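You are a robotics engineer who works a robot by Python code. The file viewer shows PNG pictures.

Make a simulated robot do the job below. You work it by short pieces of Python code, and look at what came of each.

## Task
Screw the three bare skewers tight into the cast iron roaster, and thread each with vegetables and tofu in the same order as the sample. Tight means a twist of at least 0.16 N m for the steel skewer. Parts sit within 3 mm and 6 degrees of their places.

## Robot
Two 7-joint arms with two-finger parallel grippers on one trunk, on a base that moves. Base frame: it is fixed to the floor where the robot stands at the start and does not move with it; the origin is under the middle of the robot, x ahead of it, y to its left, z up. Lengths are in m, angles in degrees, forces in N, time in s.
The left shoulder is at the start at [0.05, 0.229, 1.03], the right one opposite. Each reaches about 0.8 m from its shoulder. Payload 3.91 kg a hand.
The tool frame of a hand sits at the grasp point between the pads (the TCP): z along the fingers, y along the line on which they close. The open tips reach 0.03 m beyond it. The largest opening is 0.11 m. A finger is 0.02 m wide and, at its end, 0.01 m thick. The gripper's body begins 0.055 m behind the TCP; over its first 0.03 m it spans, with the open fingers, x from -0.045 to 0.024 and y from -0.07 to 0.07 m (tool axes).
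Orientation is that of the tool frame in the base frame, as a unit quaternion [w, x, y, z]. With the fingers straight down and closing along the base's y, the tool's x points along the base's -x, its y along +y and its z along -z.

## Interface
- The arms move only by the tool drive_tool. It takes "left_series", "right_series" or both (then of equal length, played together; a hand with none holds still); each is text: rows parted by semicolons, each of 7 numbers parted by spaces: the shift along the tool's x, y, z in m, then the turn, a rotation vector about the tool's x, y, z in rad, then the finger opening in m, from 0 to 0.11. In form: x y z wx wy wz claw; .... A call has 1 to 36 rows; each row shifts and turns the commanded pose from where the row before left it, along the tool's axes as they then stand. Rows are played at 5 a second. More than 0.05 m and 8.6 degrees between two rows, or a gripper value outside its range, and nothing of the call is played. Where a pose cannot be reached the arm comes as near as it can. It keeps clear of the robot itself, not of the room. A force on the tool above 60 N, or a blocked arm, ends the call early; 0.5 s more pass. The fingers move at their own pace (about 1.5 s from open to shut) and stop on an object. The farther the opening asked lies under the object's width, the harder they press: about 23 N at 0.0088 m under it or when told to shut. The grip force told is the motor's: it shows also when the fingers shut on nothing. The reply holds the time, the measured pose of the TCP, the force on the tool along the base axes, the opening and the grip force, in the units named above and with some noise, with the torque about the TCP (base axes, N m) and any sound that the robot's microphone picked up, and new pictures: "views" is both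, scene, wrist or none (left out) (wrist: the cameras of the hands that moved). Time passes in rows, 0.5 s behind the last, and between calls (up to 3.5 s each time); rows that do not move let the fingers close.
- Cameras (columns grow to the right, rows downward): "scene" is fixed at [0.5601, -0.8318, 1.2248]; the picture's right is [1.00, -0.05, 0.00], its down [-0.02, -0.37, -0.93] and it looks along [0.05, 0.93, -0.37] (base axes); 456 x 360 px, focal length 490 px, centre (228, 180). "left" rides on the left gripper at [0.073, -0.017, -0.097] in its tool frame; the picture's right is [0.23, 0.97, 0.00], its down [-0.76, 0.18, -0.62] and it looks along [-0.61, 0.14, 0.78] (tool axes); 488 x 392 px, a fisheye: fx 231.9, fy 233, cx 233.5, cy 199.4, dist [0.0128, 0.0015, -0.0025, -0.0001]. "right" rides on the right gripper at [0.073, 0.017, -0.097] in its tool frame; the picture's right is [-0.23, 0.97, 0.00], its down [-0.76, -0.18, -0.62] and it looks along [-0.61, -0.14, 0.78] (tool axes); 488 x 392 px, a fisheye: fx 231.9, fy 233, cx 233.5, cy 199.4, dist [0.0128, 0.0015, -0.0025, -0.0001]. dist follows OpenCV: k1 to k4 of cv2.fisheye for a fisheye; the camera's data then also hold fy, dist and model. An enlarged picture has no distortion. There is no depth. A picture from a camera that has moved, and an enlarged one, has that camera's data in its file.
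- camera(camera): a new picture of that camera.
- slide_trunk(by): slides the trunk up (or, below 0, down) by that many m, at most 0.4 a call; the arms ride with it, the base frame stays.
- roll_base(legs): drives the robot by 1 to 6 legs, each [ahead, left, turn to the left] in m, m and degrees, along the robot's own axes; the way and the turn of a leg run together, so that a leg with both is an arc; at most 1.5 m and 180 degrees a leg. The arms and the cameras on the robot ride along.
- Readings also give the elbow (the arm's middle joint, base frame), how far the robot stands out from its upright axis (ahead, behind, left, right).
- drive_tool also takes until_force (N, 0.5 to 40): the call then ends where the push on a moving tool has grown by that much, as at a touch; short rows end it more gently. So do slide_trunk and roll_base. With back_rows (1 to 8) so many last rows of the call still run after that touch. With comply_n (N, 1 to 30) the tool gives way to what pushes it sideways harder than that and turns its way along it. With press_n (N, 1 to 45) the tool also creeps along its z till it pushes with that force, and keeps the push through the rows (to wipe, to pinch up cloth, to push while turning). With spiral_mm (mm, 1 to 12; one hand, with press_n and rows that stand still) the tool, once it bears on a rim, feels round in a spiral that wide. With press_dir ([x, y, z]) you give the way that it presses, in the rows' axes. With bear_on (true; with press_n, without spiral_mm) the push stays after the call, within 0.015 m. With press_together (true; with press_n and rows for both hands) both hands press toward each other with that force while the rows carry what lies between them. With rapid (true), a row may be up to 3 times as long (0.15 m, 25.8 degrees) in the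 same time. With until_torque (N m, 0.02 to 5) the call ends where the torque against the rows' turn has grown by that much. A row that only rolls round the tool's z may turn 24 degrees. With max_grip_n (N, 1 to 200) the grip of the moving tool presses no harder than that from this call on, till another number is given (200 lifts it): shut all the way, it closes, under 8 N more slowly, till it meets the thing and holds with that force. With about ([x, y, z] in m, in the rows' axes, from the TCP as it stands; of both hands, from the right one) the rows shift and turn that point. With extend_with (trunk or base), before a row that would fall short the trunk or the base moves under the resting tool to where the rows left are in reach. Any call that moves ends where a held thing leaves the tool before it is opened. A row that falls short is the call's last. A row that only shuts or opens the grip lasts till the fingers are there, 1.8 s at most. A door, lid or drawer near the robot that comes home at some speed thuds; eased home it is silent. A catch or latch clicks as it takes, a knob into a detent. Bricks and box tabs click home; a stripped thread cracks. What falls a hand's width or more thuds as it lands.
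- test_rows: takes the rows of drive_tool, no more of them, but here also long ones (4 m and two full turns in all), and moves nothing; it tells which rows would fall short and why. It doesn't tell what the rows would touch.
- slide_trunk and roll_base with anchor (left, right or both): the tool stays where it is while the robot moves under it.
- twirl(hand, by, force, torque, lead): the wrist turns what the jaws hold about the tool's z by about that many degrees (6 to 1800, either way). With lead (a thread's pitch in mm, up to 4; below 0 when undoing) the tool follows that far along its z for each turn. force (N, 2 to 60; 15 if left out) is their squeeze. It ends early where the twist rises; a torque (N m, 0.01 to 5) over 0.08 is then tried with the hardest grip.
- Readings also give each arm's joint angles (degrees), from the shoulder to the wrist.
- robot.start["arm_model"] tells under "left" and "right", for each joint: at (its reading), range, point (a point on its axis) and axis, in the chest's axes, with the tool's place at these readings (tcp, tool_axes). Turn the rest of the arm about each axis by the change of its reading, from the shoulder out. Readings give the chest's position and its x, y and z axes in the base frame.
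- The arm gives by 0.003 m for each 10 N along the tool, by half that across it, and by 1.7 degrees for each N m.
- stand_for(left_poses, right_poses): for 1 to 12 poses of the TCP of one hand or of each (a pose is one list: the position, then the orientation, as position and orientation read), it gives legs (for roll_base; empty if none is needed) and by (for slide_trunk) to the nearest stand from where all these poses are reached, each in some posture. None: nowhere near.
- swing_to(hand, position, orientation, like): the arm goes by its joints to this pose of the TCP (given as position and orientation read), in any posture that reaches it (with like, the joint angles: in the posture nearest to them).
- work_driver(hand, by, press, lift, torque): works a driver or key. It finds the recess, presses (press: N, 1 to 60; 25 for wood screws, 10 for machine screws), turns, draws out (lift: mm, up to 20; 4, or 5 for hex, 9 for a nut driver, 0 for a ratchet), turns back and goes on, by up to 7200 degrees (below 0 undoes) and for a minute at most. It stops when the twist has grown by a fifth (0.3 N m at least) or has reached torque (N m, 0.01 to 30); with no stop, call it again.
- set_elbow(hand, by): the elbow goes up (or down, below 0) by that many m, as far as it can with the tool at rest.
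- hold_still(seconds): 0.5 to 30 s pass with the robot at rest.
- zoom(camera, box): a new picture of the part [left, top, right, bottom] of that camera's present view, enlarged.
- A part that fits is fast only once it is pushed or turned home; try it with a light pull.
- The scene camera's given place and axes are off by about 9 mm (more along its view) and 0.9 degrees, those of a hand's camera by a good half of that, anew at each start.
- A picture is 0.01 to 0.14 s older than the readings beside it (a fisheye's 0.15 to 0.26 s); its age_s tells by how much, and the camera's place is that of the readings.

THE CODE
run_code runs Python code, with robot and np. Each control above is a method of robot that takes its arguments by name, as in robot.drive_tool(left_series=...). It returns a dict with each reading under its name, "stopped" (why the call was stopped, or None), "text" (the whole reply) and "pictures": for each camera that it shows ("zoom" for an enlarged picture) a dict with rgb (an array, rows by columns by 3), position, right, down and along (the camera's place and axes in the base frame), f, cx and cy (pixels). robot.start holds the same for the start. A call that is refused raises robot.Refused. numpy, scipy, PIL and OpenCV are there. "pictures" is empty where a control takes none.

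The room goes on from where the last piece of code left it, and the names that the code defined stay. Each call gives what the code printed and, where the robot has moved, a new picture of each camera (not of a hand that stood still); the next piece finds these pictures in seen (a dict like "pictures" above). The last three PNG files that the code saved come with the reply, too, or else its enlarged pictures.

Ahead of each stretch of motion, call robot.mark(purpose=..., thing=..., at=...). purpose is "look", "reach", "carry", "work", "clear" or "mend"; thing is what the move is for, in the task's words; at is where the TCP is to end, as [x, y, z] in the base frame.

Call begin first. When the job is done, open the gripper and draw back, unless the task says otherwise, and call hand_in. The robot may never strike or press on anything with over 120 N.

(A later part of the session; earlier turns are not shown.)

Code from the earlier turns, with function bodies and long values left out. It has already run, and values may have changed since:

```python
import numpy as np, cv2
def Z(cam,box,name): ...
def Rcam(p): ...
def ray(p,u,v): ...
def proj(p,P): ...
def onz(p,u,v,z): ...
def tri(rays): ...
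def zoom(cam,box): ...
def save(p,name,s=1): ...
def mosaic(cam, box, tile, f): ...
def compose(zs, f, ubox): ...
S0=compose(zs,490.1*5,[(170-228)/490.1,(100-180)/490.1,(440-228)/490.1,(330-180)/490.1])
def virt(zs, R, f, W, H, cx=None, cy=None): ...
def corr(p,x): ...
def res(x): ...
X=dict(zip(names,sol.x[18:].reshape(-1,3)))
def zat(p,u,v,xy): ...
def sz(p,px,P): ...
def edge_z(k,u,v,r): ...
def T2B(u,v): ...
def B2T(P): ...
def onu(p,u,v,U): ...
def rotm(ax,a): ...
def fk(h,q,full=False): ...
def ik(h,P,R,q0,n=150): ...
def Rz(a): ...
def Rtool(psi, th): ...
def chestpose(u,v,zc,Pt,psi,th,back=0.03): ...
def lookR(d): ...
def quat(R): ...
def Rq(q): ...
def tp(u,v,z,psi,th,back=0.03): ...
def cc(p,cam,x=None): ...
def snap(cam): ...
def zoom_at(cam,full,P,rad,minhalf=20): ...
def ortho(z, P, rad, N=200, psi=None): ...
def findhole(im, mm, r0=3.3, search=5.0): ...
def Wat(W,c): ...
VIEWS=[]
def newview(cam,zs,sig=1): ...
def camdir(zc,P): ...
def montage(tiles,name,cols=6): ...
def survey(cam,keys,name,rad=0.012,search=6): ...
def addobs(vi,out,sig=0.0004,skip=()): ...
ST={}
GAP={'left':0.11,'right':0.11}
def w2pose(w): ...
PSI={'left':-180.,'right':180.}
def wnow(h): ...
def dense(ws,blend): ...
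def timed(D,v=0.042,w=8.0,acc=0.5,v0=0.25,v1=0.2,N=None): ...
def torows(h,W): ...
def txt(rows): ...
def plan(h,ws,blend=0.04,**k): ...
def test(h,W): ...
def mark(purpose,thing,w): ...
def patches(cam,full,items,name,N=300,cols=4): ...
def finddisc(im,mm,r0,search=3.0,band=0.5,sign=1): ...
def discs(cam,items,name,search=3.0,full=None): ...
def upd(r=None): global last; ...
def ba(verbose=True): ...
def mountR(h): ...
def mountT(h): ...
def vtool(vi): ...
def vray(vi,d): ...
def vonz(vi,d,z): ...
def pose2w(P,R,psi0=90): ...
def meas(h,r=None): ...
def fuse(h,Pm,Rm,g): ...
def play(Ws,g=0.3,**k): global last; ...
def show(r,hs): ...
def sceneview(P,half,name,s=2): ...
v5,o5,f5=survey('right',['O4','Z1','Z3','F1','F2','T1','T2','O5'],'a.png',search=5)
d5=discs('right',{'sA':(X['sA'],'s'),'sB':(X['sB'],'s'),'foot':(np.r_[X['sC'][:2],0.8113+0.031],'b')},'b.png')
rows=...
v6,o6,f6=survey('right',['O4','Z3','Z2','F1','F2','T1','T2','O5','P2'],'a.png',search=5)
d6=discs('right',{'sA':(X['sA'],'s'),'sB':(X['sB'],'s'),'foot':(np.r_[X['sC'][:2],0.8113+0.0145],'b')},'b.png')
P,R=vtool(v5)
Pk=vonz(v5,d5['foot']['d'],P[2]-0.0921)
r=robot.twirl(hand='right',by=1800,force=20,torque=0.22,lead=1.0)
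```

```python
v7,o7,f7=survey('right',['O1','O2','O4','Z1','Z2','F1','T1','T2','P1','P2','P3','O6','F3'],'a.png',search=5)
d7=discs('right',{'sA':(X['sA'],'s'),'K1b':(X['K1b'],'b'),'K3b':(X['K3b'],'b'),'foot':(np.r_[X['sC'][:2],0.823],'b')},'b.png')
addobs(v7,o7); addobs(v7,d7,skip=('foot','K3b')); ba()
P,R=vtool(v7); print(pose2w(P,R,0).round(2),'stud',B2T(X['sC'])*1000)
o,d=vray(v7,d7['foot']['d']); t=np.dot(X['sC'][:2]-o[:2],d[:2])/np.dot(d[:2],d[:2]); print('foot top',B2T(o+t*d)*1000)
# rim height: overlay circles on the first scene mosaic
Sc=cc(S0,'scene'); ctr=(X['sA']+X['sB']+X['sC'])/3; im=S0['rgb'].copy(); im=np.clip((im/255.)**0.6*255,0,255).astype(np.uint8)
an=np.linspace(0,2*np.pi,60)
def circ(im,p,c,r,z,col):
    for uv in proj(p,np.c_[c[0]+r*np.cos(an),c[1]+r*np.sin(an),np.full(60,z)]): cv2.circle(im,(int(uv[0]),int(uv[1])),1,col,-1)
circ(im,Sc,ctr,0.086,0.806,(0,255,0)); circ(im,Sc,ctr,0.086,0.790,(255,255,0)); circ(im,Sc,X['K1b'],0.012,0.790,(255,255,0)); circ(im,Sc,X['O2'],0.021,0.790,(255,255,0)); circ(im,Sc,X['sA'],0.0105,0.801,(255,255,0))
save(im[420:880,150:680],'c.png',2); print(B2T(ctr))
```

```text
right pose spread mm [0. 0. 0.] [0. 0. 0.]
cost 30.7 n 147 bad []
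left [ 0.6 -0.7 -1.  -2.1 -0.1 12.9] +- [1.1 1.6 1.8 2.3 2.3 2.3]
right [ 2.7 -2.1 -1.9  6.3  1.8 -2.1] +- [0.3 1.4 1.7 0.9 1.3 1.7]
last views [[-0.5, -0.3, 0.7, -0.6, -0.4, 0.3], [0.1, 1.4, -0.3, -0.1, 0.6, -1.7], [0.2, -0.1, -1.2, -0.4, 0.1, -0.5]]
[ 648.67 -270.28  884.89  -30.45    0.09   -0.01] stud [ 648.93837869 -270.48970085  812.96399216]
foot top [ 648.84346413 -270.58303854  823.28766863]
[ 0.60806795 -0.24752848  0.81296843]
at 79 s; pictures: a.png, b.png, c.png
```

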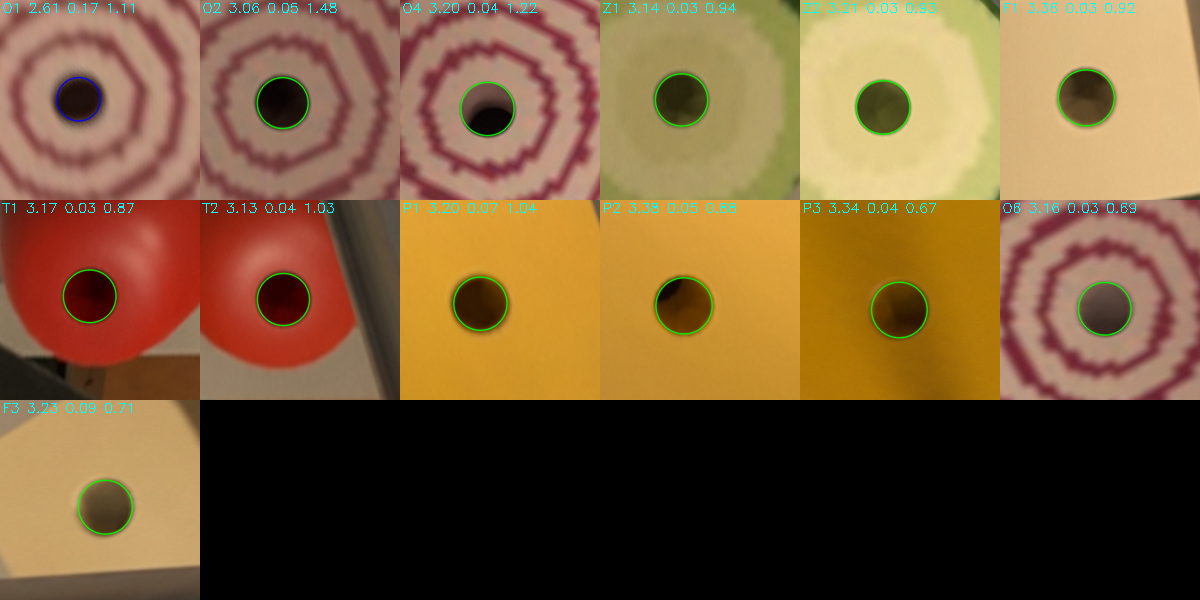

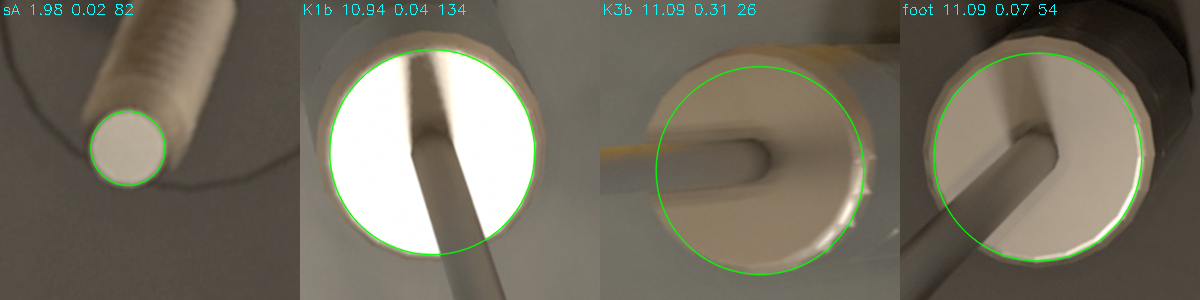

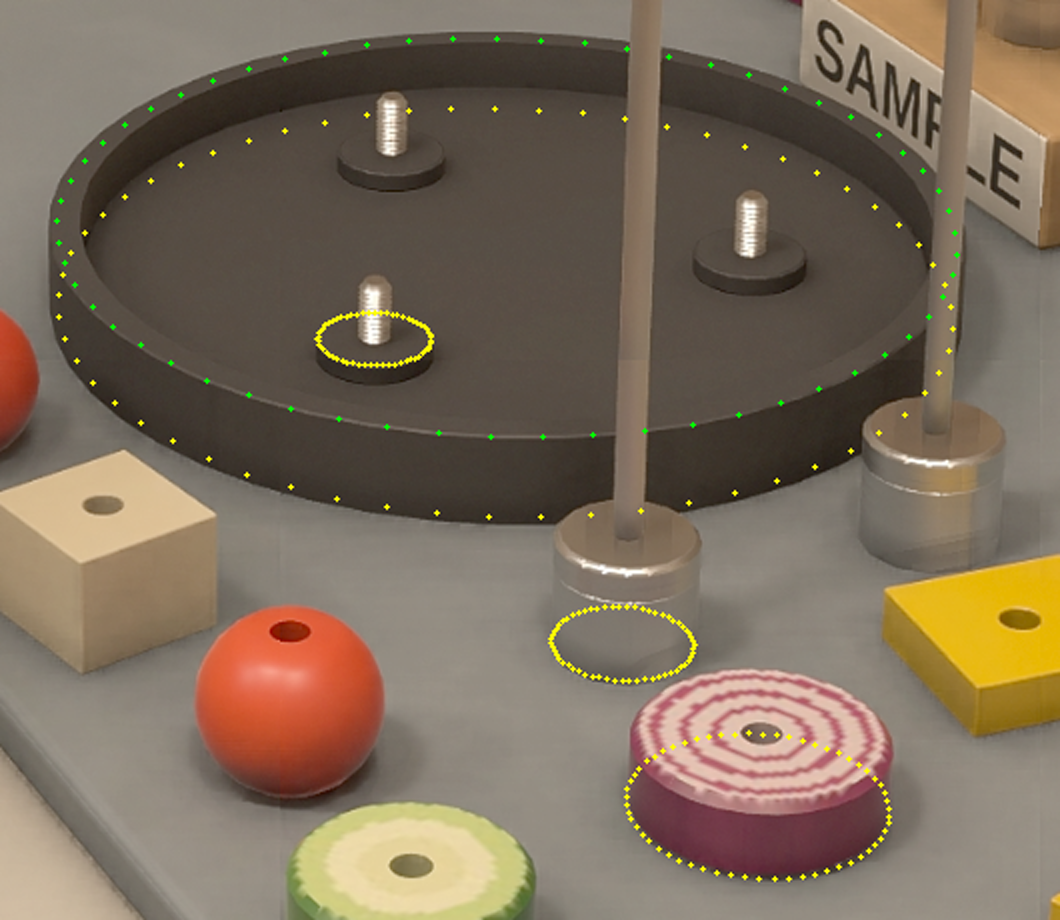

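```python
def gw(uv,zc,psi,gap,s=0.004,th=30,lat=0.0):
    # fingertip waypoint: vertical axis at uv passes s ahead of the pads' lowest corner, which is at height zc
    a=np.radians(psi); t=np.radians(th); d=0.01*np.cos(t)-s
    return np.array([uv[0]+d*np.cos(a)-lat*np.sin(a),uv[1]+d*np.sin(a)+lat*np.cos(a),zc+0.01*np.sin(t),psi,th,gap])
def setpose(h,vi,g=0.7): fuse(h,*vtool(vi),g)
PSI['right']=-30; setpose('right',v7,1.0); GAP['right']=0.013
c=B2T(X['sC'])
w=gw(c,0.811,-8,0.034)
W=plan('right',[gw(c,0.876,-8,0.034),w],blend=0.012,v=0.035)
W=np.r_[W,[np.r_[w[:5],0.0]],[np.r_[w[:5],0.0]]]
test('right',W); mark('reach','foot of the skewer',w); r=play({'right':W})
sv=sceneview(X['sC']+[0,0,0.06],60,'c.png')
```

```text
every row is in reach
  err mm [-0.2  0.3 -0.2] deg [ 0.15 -0.05  0.16]
right t 82.3 tip [ 653.5 -271.   815.9] psi,tilt [-7.95 30.02] gap 0.0247 grip 22.6 F [-0.4, 1.5, 0.6] T [-0.02, 0.0, 0.02] q [97, 19, -101, 110, -117, 84, 102] elbow [ 0.53 -0.55  1.06]
at 82 s; pictures: scene, right, c.png
```

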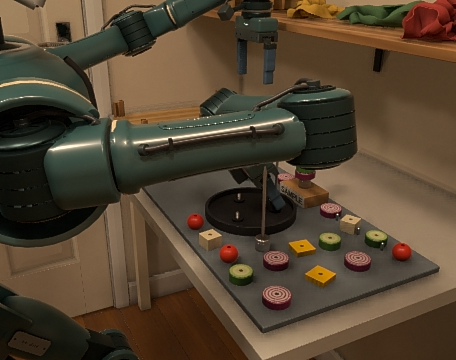

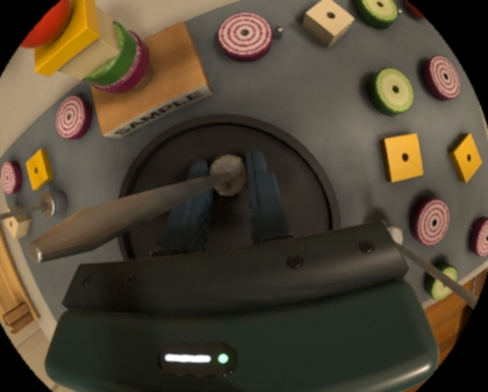

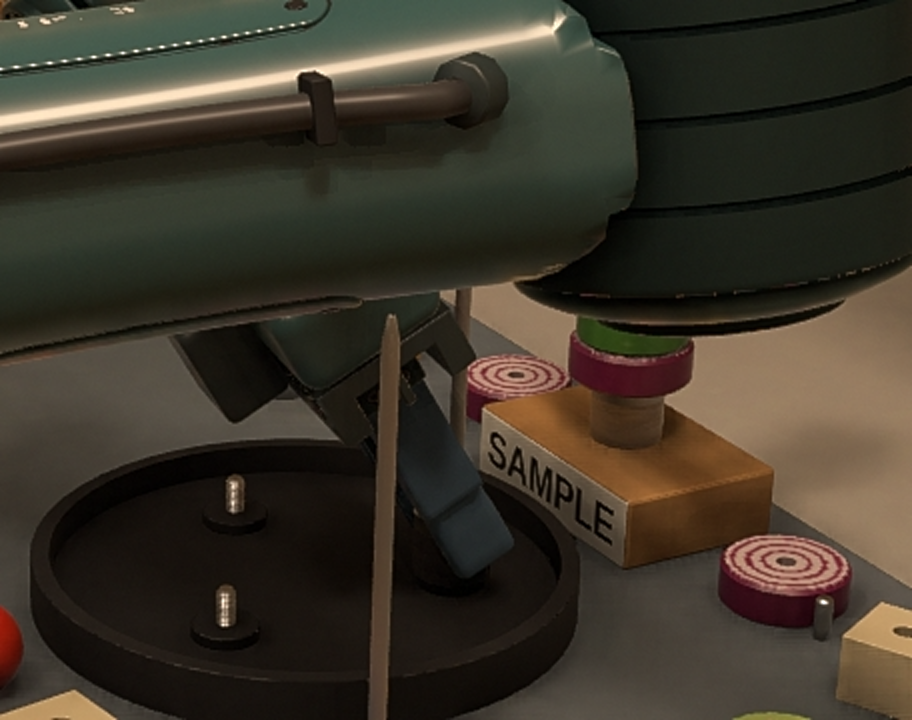

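```python
v8,o8,f8=survey('right',['O2','O3','O4','O5','O6','Z2','Z3','F2','P1','P2','P3'],'a.png',search=5)
addobs(v8,o8); ba(); print(pose2w(*vtool(v8),0).round(2),'stud',B2T(X['sC'])*1000)
def axis_torque(h,r,Pax):
    F=np.array(r.get(h+'_mean force',r[h+'_contact_force'])); T=np.array(r[h+'_wrist_torque']); d=np.array(r[h+'_position'])-Pax
    return T[2]+d[0]*F[1]-d[1]*F[0]
def tighten(h,stud,deg,step=2.0,tq=0.23):
    P,R=ST[h]['P'],ST[h]['R']; A=np.r_[X[stud][:2],0.818]; ab=R.T@(A-P); ax=R.T@np.array([0,0,-1.])
    n=int(np.ceil(deg/step)); rows=[np.r_[0,0,0,ax*np.radians(step),0.0]]*n
    r=robot.drive_tool(**{h+'_series':txt(rows)},about=[float(a) for a in ab],until_torque=tq)
    fuse(h,*meas(h,r),1.0); show(r,[h]); print('twist about the axis',round(axis_torque(h,r,A),3)); return r
mark('work','skewer',wnow('right')); r=tighten('right','sC',50)
```

```text
right pose spread mm [0. 0. 0.] [0. 0. 0.]
cost 34.4 n 158 bad []
left [ 0.3  1.6 -3.6 -2.4 -0.1 12.8] +- [1.  1.1 1.4 2.3 2.2 2.2]
right [ 2.8  0.4 -4.6  6.4  1.9 -2.4] +- [0.3 0.7 1.  0.8 1.1 1.6]
last views [[0.0, 1.2, -0.4, -0.1, 0.5, -1.6], [0.2, -0.3, -1.4, -0.4, -0.1, -0.3], [0.1, 0.3, 0.2, 0.5, 0.3, -0.6]]
[ 653.46 -271.23  816.32   -7.8    30.11   -0.11] stud [ 648.99414661 -270.58833518  816.86597407]
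right t 87.8 tip [ 652.  -273.   816.4] psi,tilt [-37.91  30.05] gap 0.0241 grip 22.3 F [0.1, -0.6, 0.5] T [-0.01, 0.06, -0.07] q [95, 9, -100, 98, -110, 98, 126] elbow [ 0.54 -0.5   1.05]
  >> stopped in row 16 (right hand): the torque grew by the amount asked; the commanded pose is now the measured one ['stopped in row 16 (right hand): the torque grew by the amount asked; the commanded pose is now the measured one']
twist about the axis -0.064
at 88 s; pictures: scene, right, a.png
```

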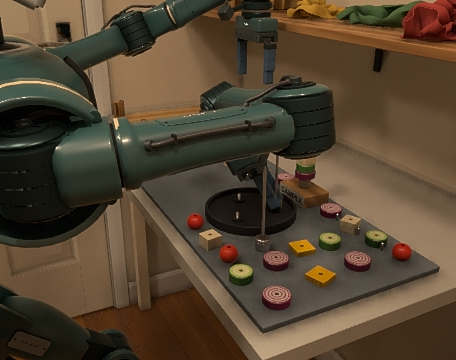

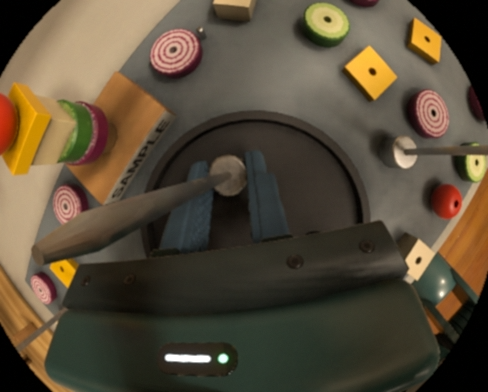

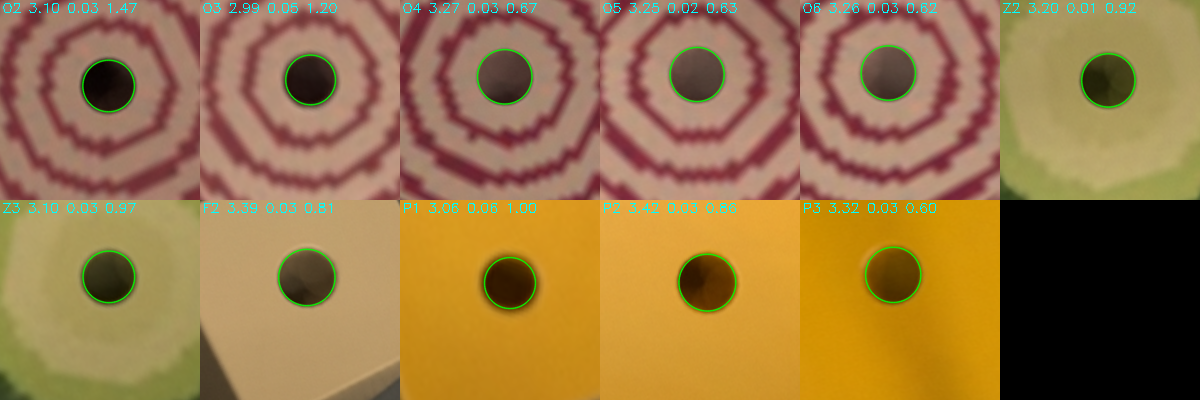

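```python
def lean(h,stud,deg,still=3,n=2):
    P,R=ST[h]['P'],ST[h]['R']; A=np.r_[X[stud][:2],0.82]; ab=R.T@(A-P); ax=R.T@np.array([0,0,-1.])
    rows=[np.r_[0,0,0,ax*np.radians(deg/n),0.0]]*n+[np.zeros(7)]*still
    r=robot.drive_tool(**{h+'_series':txt(rows)},about=[float(a) for a in ab])
    fuse(h,*meas(h,r),1.0); show(r,[h]); print('twist about the axis',round(axis_torque(h,r,A),3),r.get(h+'_mean force')); return r
r=lean('right','sC',3)
```

```text
right t 88.8 tip [ 652.3 -273.1  816.2] psi,tilt [-40.18  30.06] gap 0.0241 grip 23.2 F [-0.3, -0.6, 0.3] T [-0.03, 0.0, 0.21] q [95, 9, -100, 97, -110, 99, 128] elbow [ 0.53 -0.5   1.06]
twist about the axis 0.215 [0.28, -0.62, -0.11]
at 89 s; pictures: scene
```

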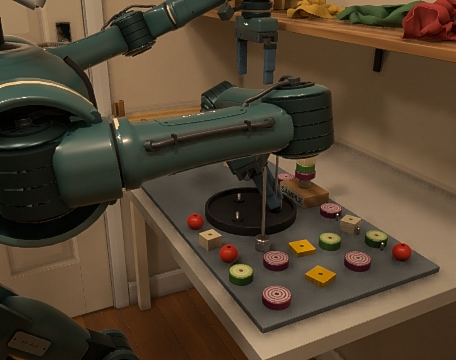

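```python
r=lean('right','sC',6,still=2,n=3)
v9,o9,f9=survey('right',['O2','O4','O5','Z2','Z3','F2','P1','P2','T2','Z1','F1'],'a.png',search=5)
addobs(v9,o9); ba(); print(pose2w(*vtool(v9),0).round(2))
# roaster check in the fixed camera, against the first mosaic
def scenediff(P,half,name):
    z=zoom_at('scene',robot.start['pictures']['scene'],P,half,minhalf=30); 
    a,_=ortho(cc(z,'scene'),P,half,300); b,_=ortho(cc(S0,'scene'),P,half,300); return a,b
t=[]
for k in ['sA','sB']:
    a,b=scenediff(X[k],0.012,k); t+=[a,b]
montage(t,'c.png',4)
for k in ['sA','sB','sC','K1b','K1t','K3t','O1','T1','P1']: print(k,(B2T(X[k])*1000).round(1))
```

```text
right t 89.9 tip [ 652.1 -273.9  816.2] psi,tilt [-45.96  29.85] gap 0.0241 grip 23.3 F [0.2, 2.5, 0.9] T [0.04, 0.06, 0.33] q [96, 7, -101, 94, -107, 100, 132] elbow [ 0.53 -0.49  1.06]
twist about the axis 0.302 [-0.1, 2.87, -0.03]
right pose spread mm [0. 0. 0.] [0. 0. 0.]
cost 35.5 n 164 bad []
left [ 0.1  1.8 -4.  -2.4 -0.1 12.8] +- [1.  1.1 1.3 2.3 2.2 2.1]
right [ 2.8  0.8 -5.   6.5  1.8 -2.2] +- [0.3 0.6 0.9 0.7 1.  1.6]
last views [[0.2, -0.3, -1.4, -0.6, 0.1, -0.5], [0.0, 0.1, 0.1, 0.5, 0.4, -0.8], [0.0, 0.2, 0.2, 0.3, -0.5, 1.0]]
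[ 652.22 -273.99  816.36  -46.02   29.86    0.05]
sA [ 567.9 -271.7  817.4]
sB [ 607.5 -200.9  817.5]
sC [ 648.9 -270.6  817.4]
K1b [ 565.3 -369.7  815.4]
K1t [ 565.3 -369.7  942.9]
K3t [684.8 -89.8 942.9]
O1 [ 511.8 -504.7  807.6]
T1 [ 490.8 -255.4  819.5]
P1 [ 600.7 -485.6  803.4]
at 90 s; pictures: scene, right, a.png, c.png
```

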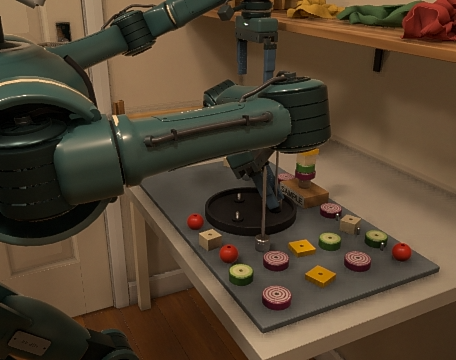

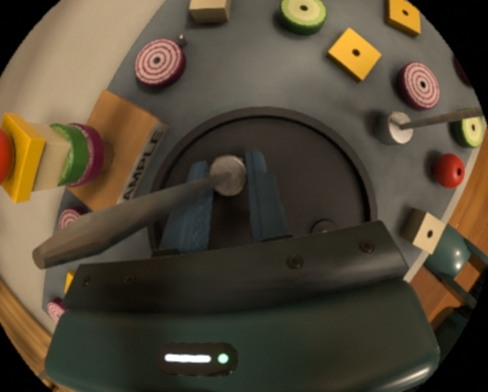

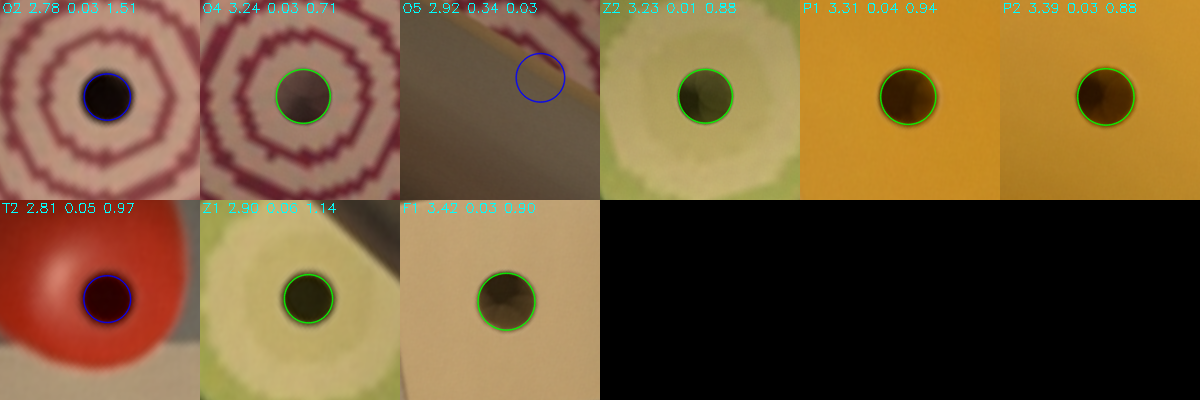

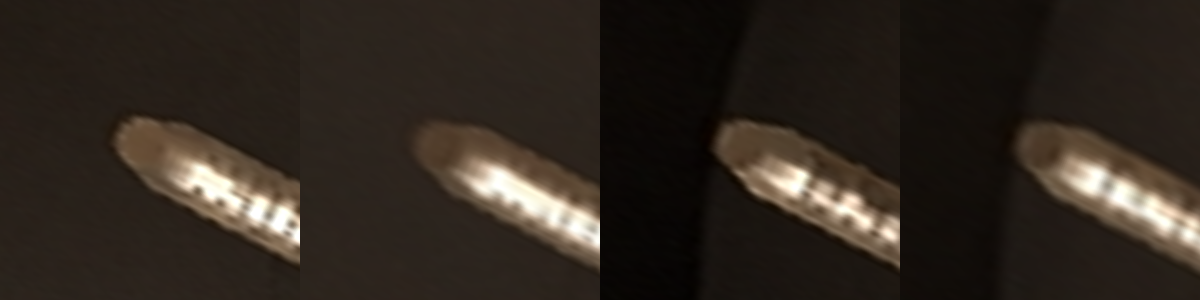

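```python
def cmd_from_view(h,vi,r,g=0.7):
    # commanded pose = seen pose less the arm's give under the present force
    P,R=vtool(vi); F=np.array(r.get(h+'_mean force',[0,0,0])); Ft=R.T@F*np.array([0.00015,0.00015,0.0003]); fuse(h,P-R@Ft,R,g)
cmd_from_view('right',v9,r); GAP['right']=0.024
w0=wnow('right'); k=B2T(X['K1t']); ZG=k[2]-0.065
mark('clear','skewer',w0+[0,0,0.1,0,0,0])
a=np.radians(w0[3]); back=-np.array([np.cos(a),np.sin(a)])
wa=w0.copy(); wa[5]=0.036
wb=wa.copy(); wb[2]=0.87
wc=np.r_[w0[:2]+0.03*back,0.975,w0[3]+20,20,0.034]
wd=np.array([k[0],k[1],0.975,110,0,0.03]); we=np.array([k[0],k[1],ZG,110,0,0.018])
W=np.r_[[wa],timed(dense([wa,wb,wc,wd,we],[0.03,0.02,0.025]),acc=0.7,w=8.4),[we]]
print(len(W)); test('right',W)
mark('reach','bare skewer',we)
if len(W)<=36: r=play({'right':W})
```

```text
26
every row is in reach
  err mm [-1.3  1.5 -2.1] deg [-0.23 -0.04 -0.6 ]
right t 95.7 tip [ 564.9 -369.3  877.3] psi,tilt [109.82  -0.06] gap 0.0182 grip 0.1 F [-0.1, -0.1, 0.6] T [0.01, -0.04, -0.02] q [100, 40, -89, 116, -79, 94, -34] elbow [ 0.47 -0.65  1.08]
at 96 s; pictures: scene, right
```

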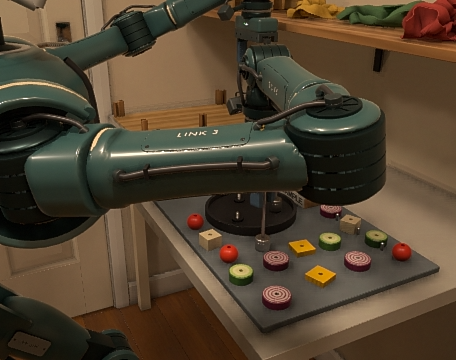

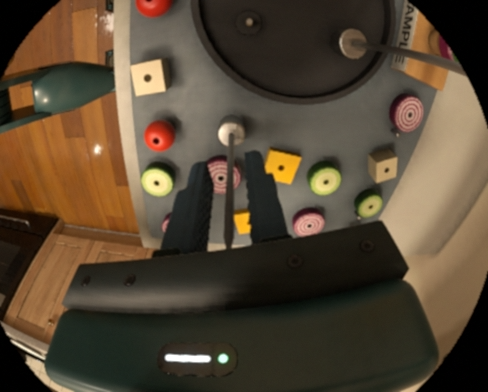

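```python
def look(h,foods,studs=(),doba=True,name='a.png',sig=1):
    vi,o,f=survey(h,foods,name,search=4); VIEWS[vi]['sig']=sig
    d=discs(h,{k:(X[k],'s' if k[0]=='s' else ('b' if k.endswith('b') else 't')) for k in studs},'b.png',full=f) if studs else {}
    d={k:v for k,v in d.items() if v['e']<0.09 and v['sc']>20}
    addobs(vi,o); addobs(vi,d); ba(); print('used',list(o)+list(d)); print('seen pose',pose2w(*vtool(vi),PSI[h]).round(2)); return vi
v10=look('right',['O3','O4','Z1','Z2','Z3','F1','F2','T1','T2','P2'],['sA','K1b'])
P,R=vtool(v10); print('foot in tool',R.T@(X['K1b']-P)*1000,'tip',R.T@(X['K1t']-P)*1000, B2T(X['K1b'])*1000)
```

```text
right pose spread mm [0. 0. 0.] [0. 0. 0.]
cost 41.0 n 174 bad []
left [ 0.1  1.9 -4.  -2.4 -0.1 12.7] +- [1.  1.1 1.3 2.3 2.2 2.1]
right [ 2.8  0.9 -5.2  6.6  2.  -2.3] +- [0.2 0.5 0.9 0.7 1.  1.5]
last views [[0.1, 0.1, 0.2, 0.6, 0.3, -0.7], [0.1, 0.1, 0.3, 0.3, -0.7, 1.1], [-0.1, 0.0, -0.9, 0.3, 1.2, -0.8]]
used ['O3', 'O4', 'Z1', 'Z2', 'Z3', 'F1', 'F2', 'T2', 'P2', 'sA']
seen pose [ 564.12 -367.55  876.68  109.48   -0.18   -0.09]
foot in tool [-2.30262569  0.47255858 91.15780227] tip [ -2.69527063   0.27111928 -36.32681989] [ 565.30805356 -369.77929574  815.52718396]
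at 96 s; pictures: a.png, b.png
```

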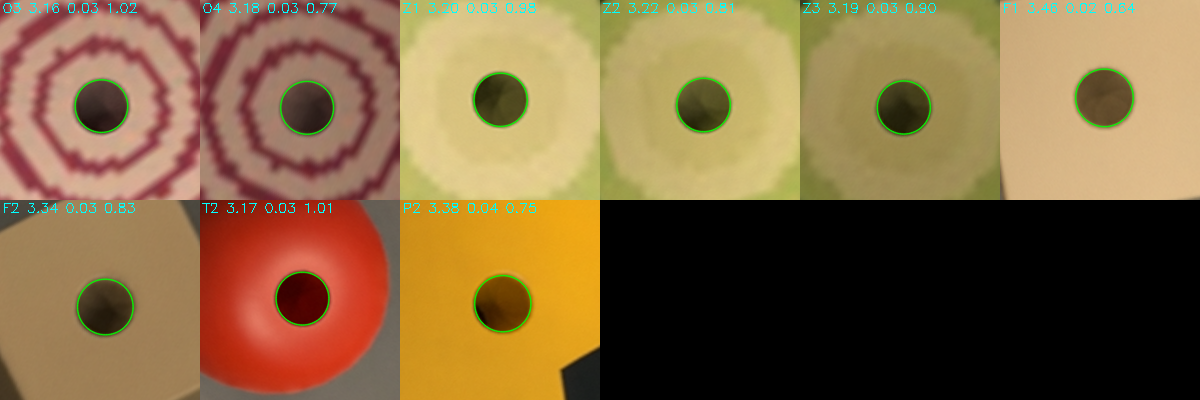

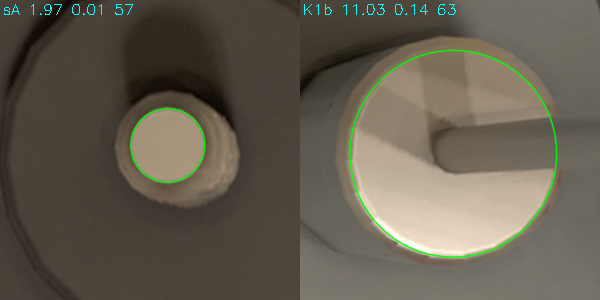

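```python
setpose('right',v10,1.0); k=B2T(X['K1b']); s=B2T(X['sA'])
w=np.array([k[0],k[1],0.878,110,0,0.018]); wc=np.r_[w[:5],0.0]
wh=np.array([s[0],s[1],0.9075,110,0,0.0])
W1=np.array([w,w,wc,wc])
mark('reach','bare skewer',w); r=play({'right':W1},g=0.2)
assert 0.002<r['right_finger_gap']<0.006 and r['right_finger_force']>15
W=np.r_[plan('right',[[k[0],k[1],0.922,110,0,0],[s[0],s[1],0.922,110,0,0],wh],blend=[0.02,0.012],v=0.035),[wh],[wh]]
mark('carry','bare skewer',wh); r=play({'right':W},g=0.2)
```

```text
err mm [-0.8 -1.2  1.6] deg [ 0.32  0.   -0.03]
right t 97.2 tip [ 565.2 -370.   878.3] psi,tilt [109.99   0.05] gap 0.0046 grip 22.7 F [-0.6, -0.2, 0.0] T [-0.03, 0.04, -0.01] q [100, 41, -88, 116, -79, 94, -35] elbow [ 0.47 -0.66  1.07]
  err mm [-0.   0.1 -0. ] deg [-0.04  0.07 -0.01]
right t 98.9 tip [ 567.9 -271.7  907.5] psi,tilt [110.   0.] gap 0.0046 grip 22.2 F [0.6, -0.4, -0.2] T [0.0, -0.02, 0.01] q [103, 22, -87, 104, -76, 94, -27] elbow [ 0.51 -0.57  1.1 ]
at 99 s; pictures: scene, right
```

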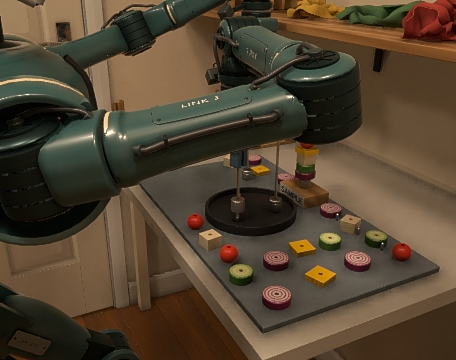

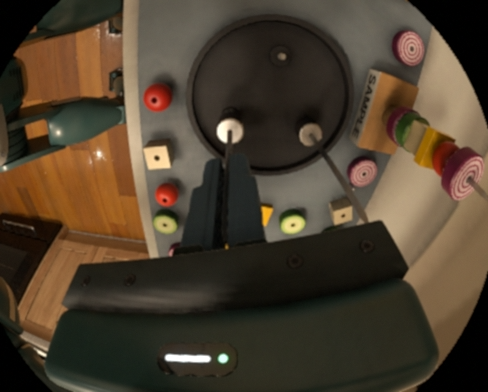

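```python
v11=look('right',['O4','Z1','Z2','Z3','F1','F2','T1','T2','P2','O5'],['sB'])
def footcheck(h,vi,stud,dz):
    P,R=vtool(vi); d=discs(h,{'foot':(np.r_[X[stud][:2],P[2]-dz],'b')},'c.png'); Pk=vonz(vi,d['foot']['d'],P[2]-dz)
    print('foot',(B2T(Pk)*1000).round(2),'stud',(B2T(X[stud])*1000).round(2),'in tool',(R.T@(Pk-P)*1000).round(2)); return B2T(X[stud])[:2]-B2T(Pk)[:2]
dA=footcheck('right',v11,'sA',0.908-X['K1b'][2])
```

```text
right pose spread mm [0. 0. 0.] [0. 0. 0.]
cost 44.2 n 183 bad []
left [ 0.3  1.8 -4.1 -2.4 -0.2 12.7] +- [1.  1.1 1.3 2.3 2.2 2.1]
right [ 2.8  1.  -5.2  6.7  2.  -2.2] +- [0.2 0.5 0.9 0.6 1.  1.5]
last views [[0.1, 0.1, 0.4, 0.2, -0.6, 0.9], [-0.1, -0.1, -1.0, 0.4, 1.2, -0.9], [0.1, 0.8, 0.1, 0.1, -0.1, 1.4]]
used ['O4', 'Z1', 'Z2', 'F1', 'F2', 'T1', 'T2', 'O5', 'sB']
seen pose [ 567.95 -272.32  908.17  109.92    0.01   -0.03]
foot [ 567.51 -272.37  845.59] stud [ 567.88 -271.65  817.58] in tool [ 0.1  -0.39 92.58]
at 99 s; pictures: a.png, b.png, c.png
```

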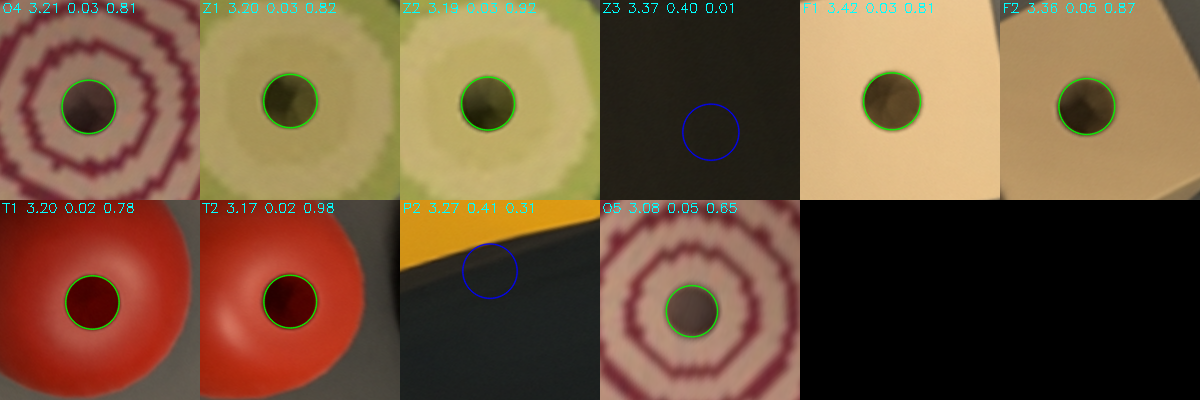

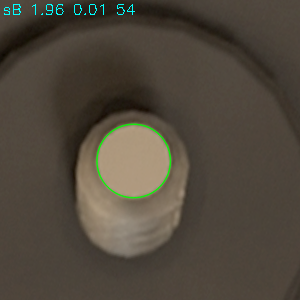

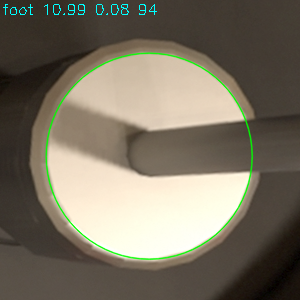

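```python
def seat(h,d):
    w0=wnow(h); w0[4]=0; w0[:2]+=d
    W=np.array([w0-[0,0,x,0,0,0] for x in [0.002,0.005,0.008,0.011,0.013,0.015,0.017,0.019]])
    mark('carry','bare skewer',W[-1]); r=play({h:W},until_force=4); print('sank mm',round((w0[2]-wnow(h)[2])*1000,1)); return r,w0[2]-wnow(h)[2]
r,dz=seat('right',dA)
assert r['stopped'] and dz>0.012
def roll(n,sg,gap): return [[0,0,0,0,0,sg*np.radians(23.5),gap]]*n
def after(h,r,dpsi):
    PSI[h]+=dpsi; fuse(h,*meas(h,r),1.0); show(r,[h])
mark('work','skewer',wnow('right'))
r=robot.drive_tool(right_series=txt(roll(7,1,0.0)),press_n=3,until_torque=0.1); after('right',r,-165)
sv=sceneview(X['sA']+[0,0,0.005],25,'c.png')
```

```text
err mm [ 0.1 -0.   5.4] deg [ 0.04 -0.   -0.07]
right t 100.8 tip [ 568.4 -271.   893.9] psi,tilt [109.93   0.03] gap 0.0046 grip 23.3 F [0.1, -0.3, -0.9] T [0.0, -0.03, -0.01] q [102, 22, -88, 105, -78, 93, -26] elbow [ 0.51 -0.57  1.09]
  >> stopped in row 7 (right hand): the force on the tool changed by as much as was asked; the commanded pose now lies on the row's line, as far along as the tool got ["stopped in row 7 (right hand): the force on the tool changed by as much as was asked; the commanded pose now lies on the row's line, as far along as the tool got"]
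sank mm 13.6
right t 102.9 tip [ 568.  -271.8  893.5] psi,tilt [-55.07   0.19] gap 0.0047 grip 22.8 F [0.8, -3.5, 3.8] T [-0.01, 0.03, 0.07] q [111, 21, -98, 105, -71, 85, 136] elbow [ 0.5  -0.56  1.14]
at 103 s; pictures: scene, right, c.png
```

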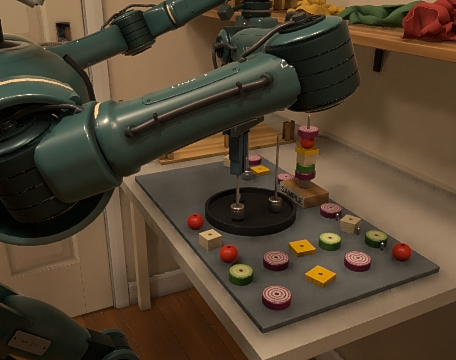

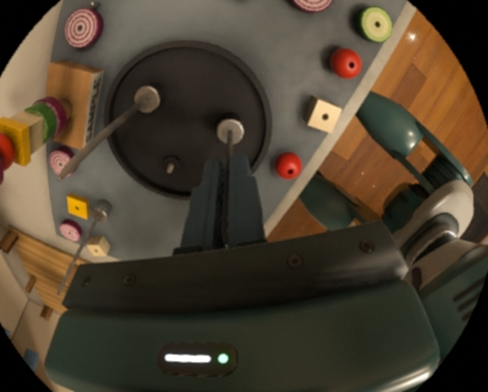

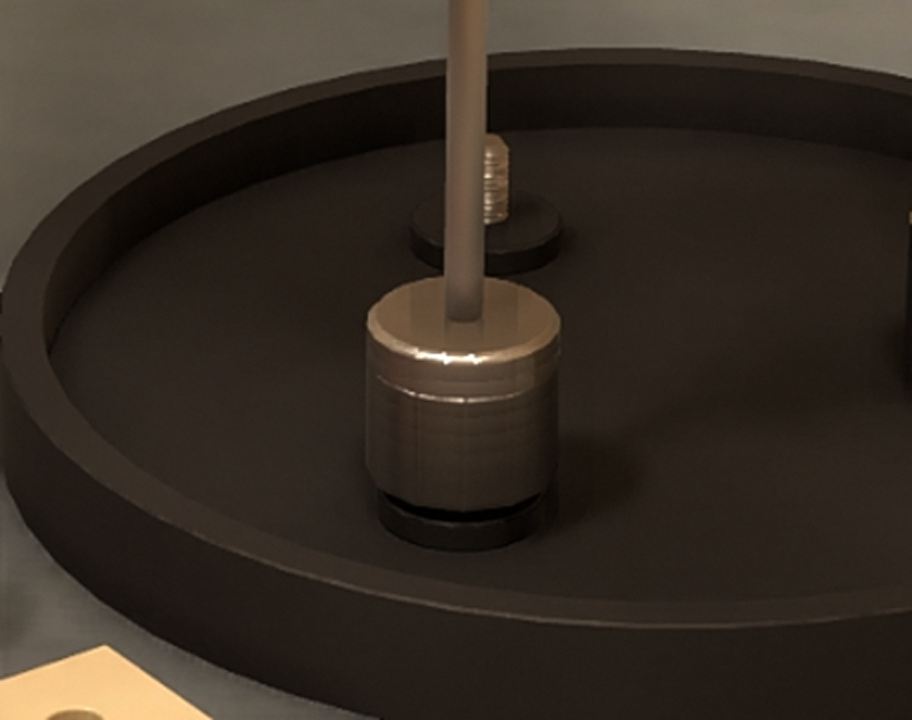

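```python
def stroke(h,n_back,n_fwd,shift=(0,0,0),tq=0.1):
    sh=ST[h]['R'].T@np.array(shift,float)
    rows=[[0,0,0,0,0,0,0.013],[*sh,0,0,0,0.013]]+roll(n_back,-1,0.013)+[[0,0,0,0,0,0,0.0]]+roll(n_fwd,1,0.0)
    r=robot.drive_tool(**{h+'_series':txt(rows)},until_torque=tq); GAP[h]=0.0
    after(h,r,23.5*(n_back-n_fwd)); return r
r=stroke('right',12,12,shift=(0.0001,-0.0005,0.0003),tq=0.12)
sv=sceneview(X['sA']+[0,0,0.005],25,'c.png')
```

```text
right t 110.5 tip [ 569.2 -271.3  892.2] psi,tilt [-54.57   0.09] gap 0.0047 grip 22.8 F [-0.9, 0.0, -0.3] T [0.0, 0.01, -0.02] q [110, 22, -98, 105, -72, 85, 136] elbow [ 0.5  -0.56  1.13]
at 111 s; pictures: scene, c.png
```

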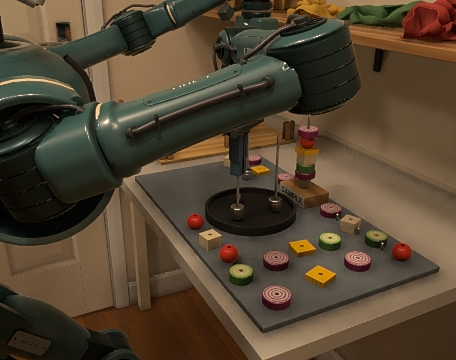

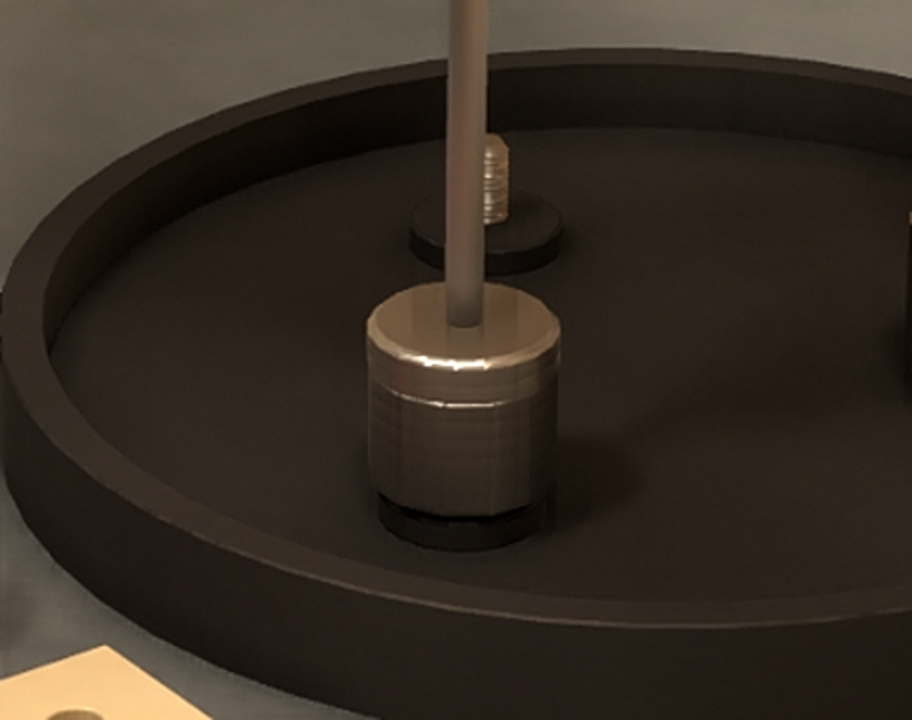

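```python
r=stroke('right',12,12,tq=0.07)
if not r['stopped']: r=stroke('right',12,12,tq=0.06)
sv=sceneview(X['sA']+[0,0,0.005],25,'c.png')
```

```text
right t 117.8 tip [ 566.6 -270.7  894.7] psi,tilt [-54.74   0.02] gap 0.0046 grip 23.3 F [-0.2, -0.3, 2.1] T [-0.05, 0.03, -0.03] q [110, 22, -97, 105, -72, 86, 136] elbow [ 0.51 -0.57  1.13]
right t 125.1 tip [ 567.8 -271.6  892.4] psi,tilt [-54.75  -0.03] gap 0.0046 grip 23.3 F [-1.0, -0.4, 0.7] T [0.03, 0.0, -0.01] q [110, 22, -97, 105, -72, 86, 136] elbow [ 0.51 -0.57  1.13]
at 125 s; pictures: scene, c.png
```

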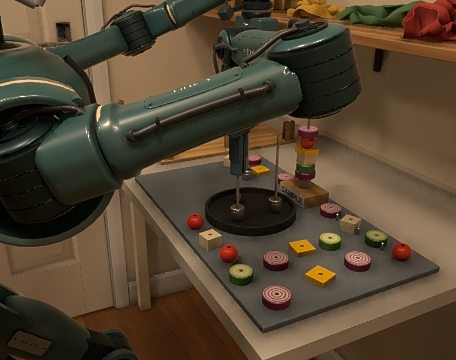

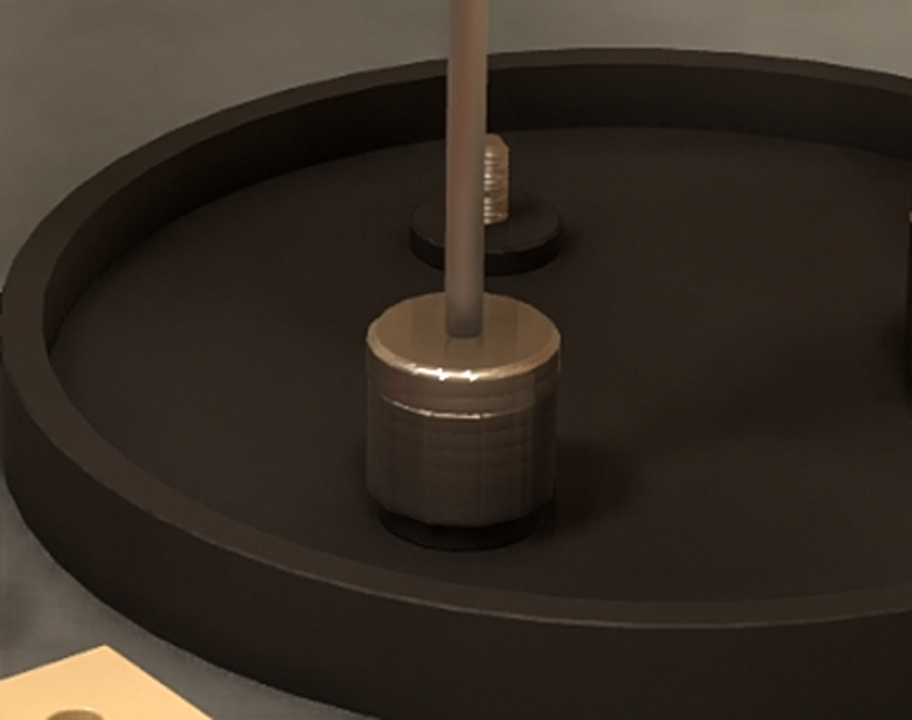

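```python
r=stroke('right',8,7,tq=0.05)
sv=sceneview(X['sA']+[0,0,0.005],25,'c.png')
```

```text
right t 130.4 tip [ 568.  -270.7  893.7] psi,tilt [45.42  0.04] gap 0.0047 grip 23.3 F [0.0, 0.0, 0.1] T [-0.01, -0.03, -0.03] q [103, 22, -89, 105, -77, 92, 38] elbow [ 0.51 -0.57  1.1 ]
  >> stopped in row 16 (right hand): the torque grew by the amount asked; the commanded pose is now the measured one ['stopped in row 16 (right hand): the torque grew by the amount asked; the commanded pose is now the measured one']
at 130 s; pictures: scene, right, c.png
```

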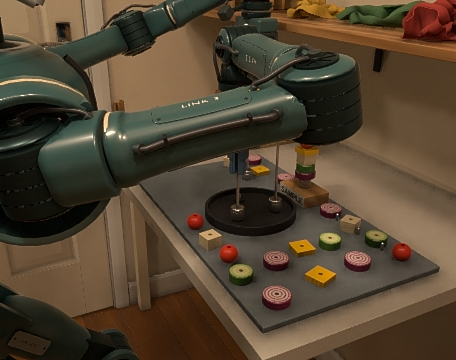

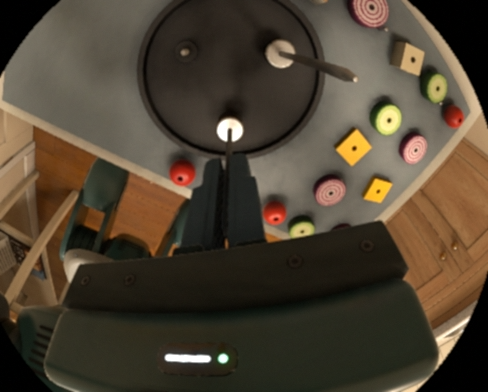

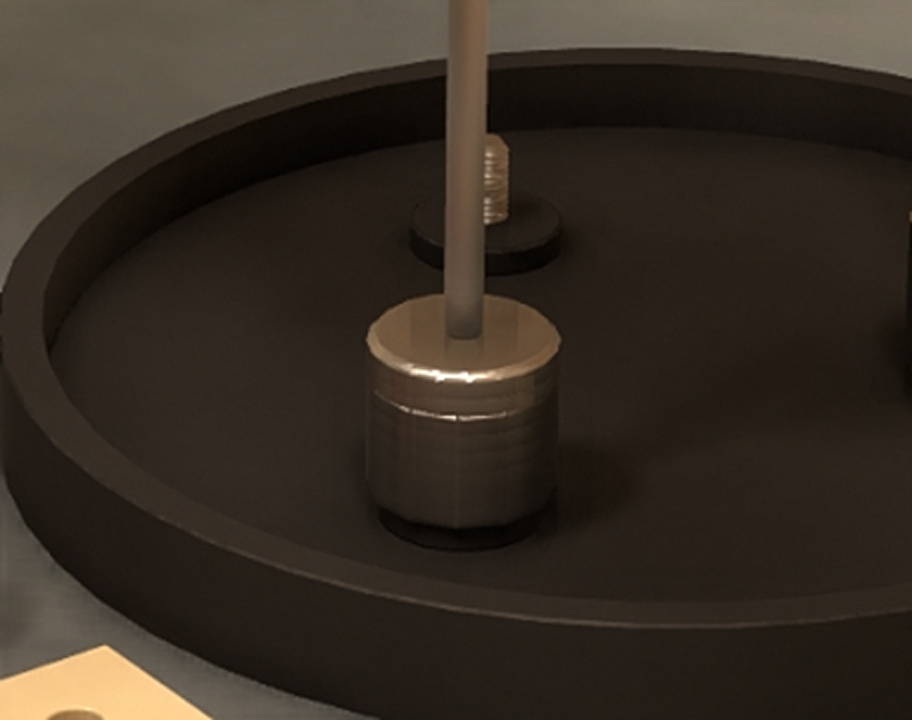

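```python
v12=look('right',['O2','O3','O4','Z2','Z3','F2','T1','T2','P1','P2'],['sB'],sig=2)
setpose('right',v12,0.6); print(wnow('right'))
c=B2T(X['sA']); ZM=X['O2'][2]-0.0135; print('mat',ZM)
w=gw(c,0.8135,48,0.034); w0=wnow('right'); wa=w0.copy(); wa[5]=0.02
W=np.r_[[wa],timed(dense([wa,gw(c,0.880,48,0.034),w],0.012),v=0.035),[np.r_[w[:5],0.0]],[np.r_[w[:5],0.0]]]
mark('reach','foot of the skewer',w); r=play({'right':W})
assert 0.022<r['right_finger_gap']<0.026
mark('work','skewer',w); r=tighten('right','sA',66,step=2.5,tq=0.25)
```

```text
right pose spread mm [0. 0. 0.] [0. 0. 0.]
cost 56.6 n 193 bad []
left [ 0.4  1.8 -4.1 -2.3 -0.2 12.6] +- [1.  1.1 1.3 2.3 2.2 2.1]
right [ 2.8  1.  -5.2  6.8  1.9 -2.1] +- [0.2 0.5 0.9 0.6 1.  1.5]
last views [[-0.2, -0.2, -1.0, 0.4, 1.3, -1.1], [0.1, 0.8, 0.0, 0.1, 0.1, 1.2], [2.2, 0.7, 0.2, -0.1, -9.3, 12.2]]
used ['O2', 'O3', 'O4', 'Z2', 'F2', 'T1', 'T2', 'P1', 'P2', 'sB']
seen pose [ 567.61 -271.69  893.79   44.54    0.03    0.07]
[ 0.56778002 -0.27129056  0.89376288 44.89528353  0.0325764   0.        ]
mat 0.7940850394563574
  err mm [-0.6  0.3 -0.4] deg [0.11 0.27 0.49]
right t 133.2 tip [ 570.8 -268.   818.4] psi,tilt [48.15 30.  ] gap 0.0239 grip 23.0 F [1.4, -0.9, 0.3] T [-0.06, -0.06, -0.01] q [89, 40, -94, 130, -116, 65, 47] elbow [ 0.48 -0.65  1.03]
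right t 136.9 tip [ 571.3 -269.7  818.2] psi,tilt [28.35 29.69] gap 0.024 grip 23.2 F [-1.6, -0.3, 0.2] T [0.0, -0.03, -0.04] q [89, 33, -94, 131, -122, 77, 74] elbow [ 0.49 -0.62  1.03]
  >> stopped in row 9 (right hand): the torque grew by the amount asked; the commanded pose is now the measured one ['stopped in row 9 (right hand): the torque grew by the amount asked; the commanded pose is now the measured one']
twist about the axis -0.051
at 137 s; pictures: scene, right, a.png, b.png
```

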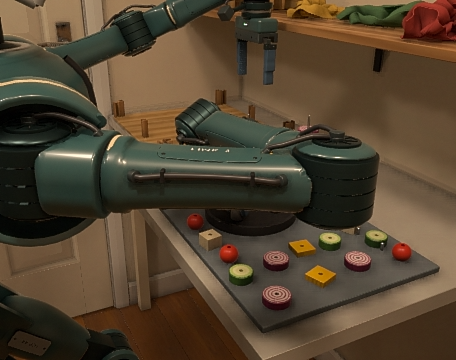

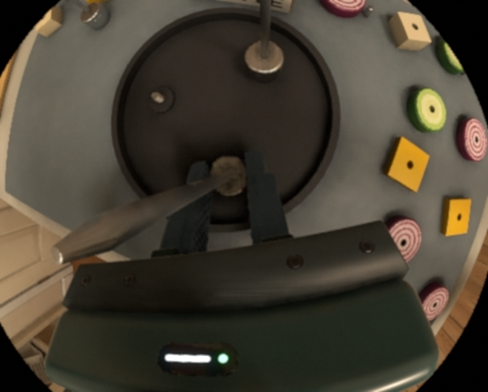

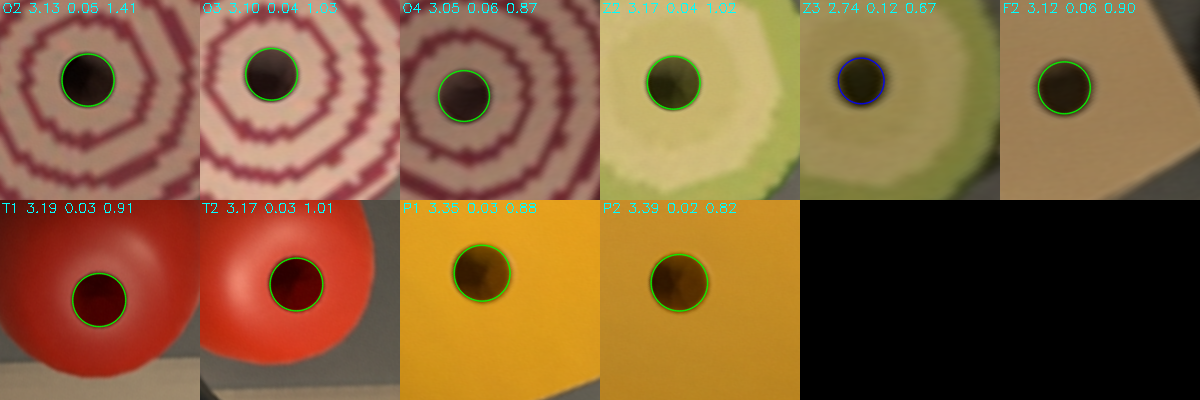

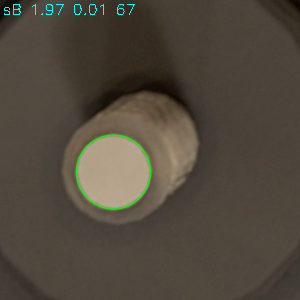

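```python
VIEWS[v12]['sig']=10
r=lean('right','sA',5,still=2,n=2)
```

```text
right t 138.2 tip [ 570.7 -269.7  818.9] psi,tilt [24.3  29.86] gap 0.024 grip 22.4 F [1.4, -0.7, 2.2] T [-0.09, -0.01, 0.22] q [89, 31, -94, 131, -123, 80, 78] elbow [ 0.5  -0.61  1.02]
twist about the axis 0.231 [0.73, -0.65, 0.15]
at 138 s; pictures: scene, right
```

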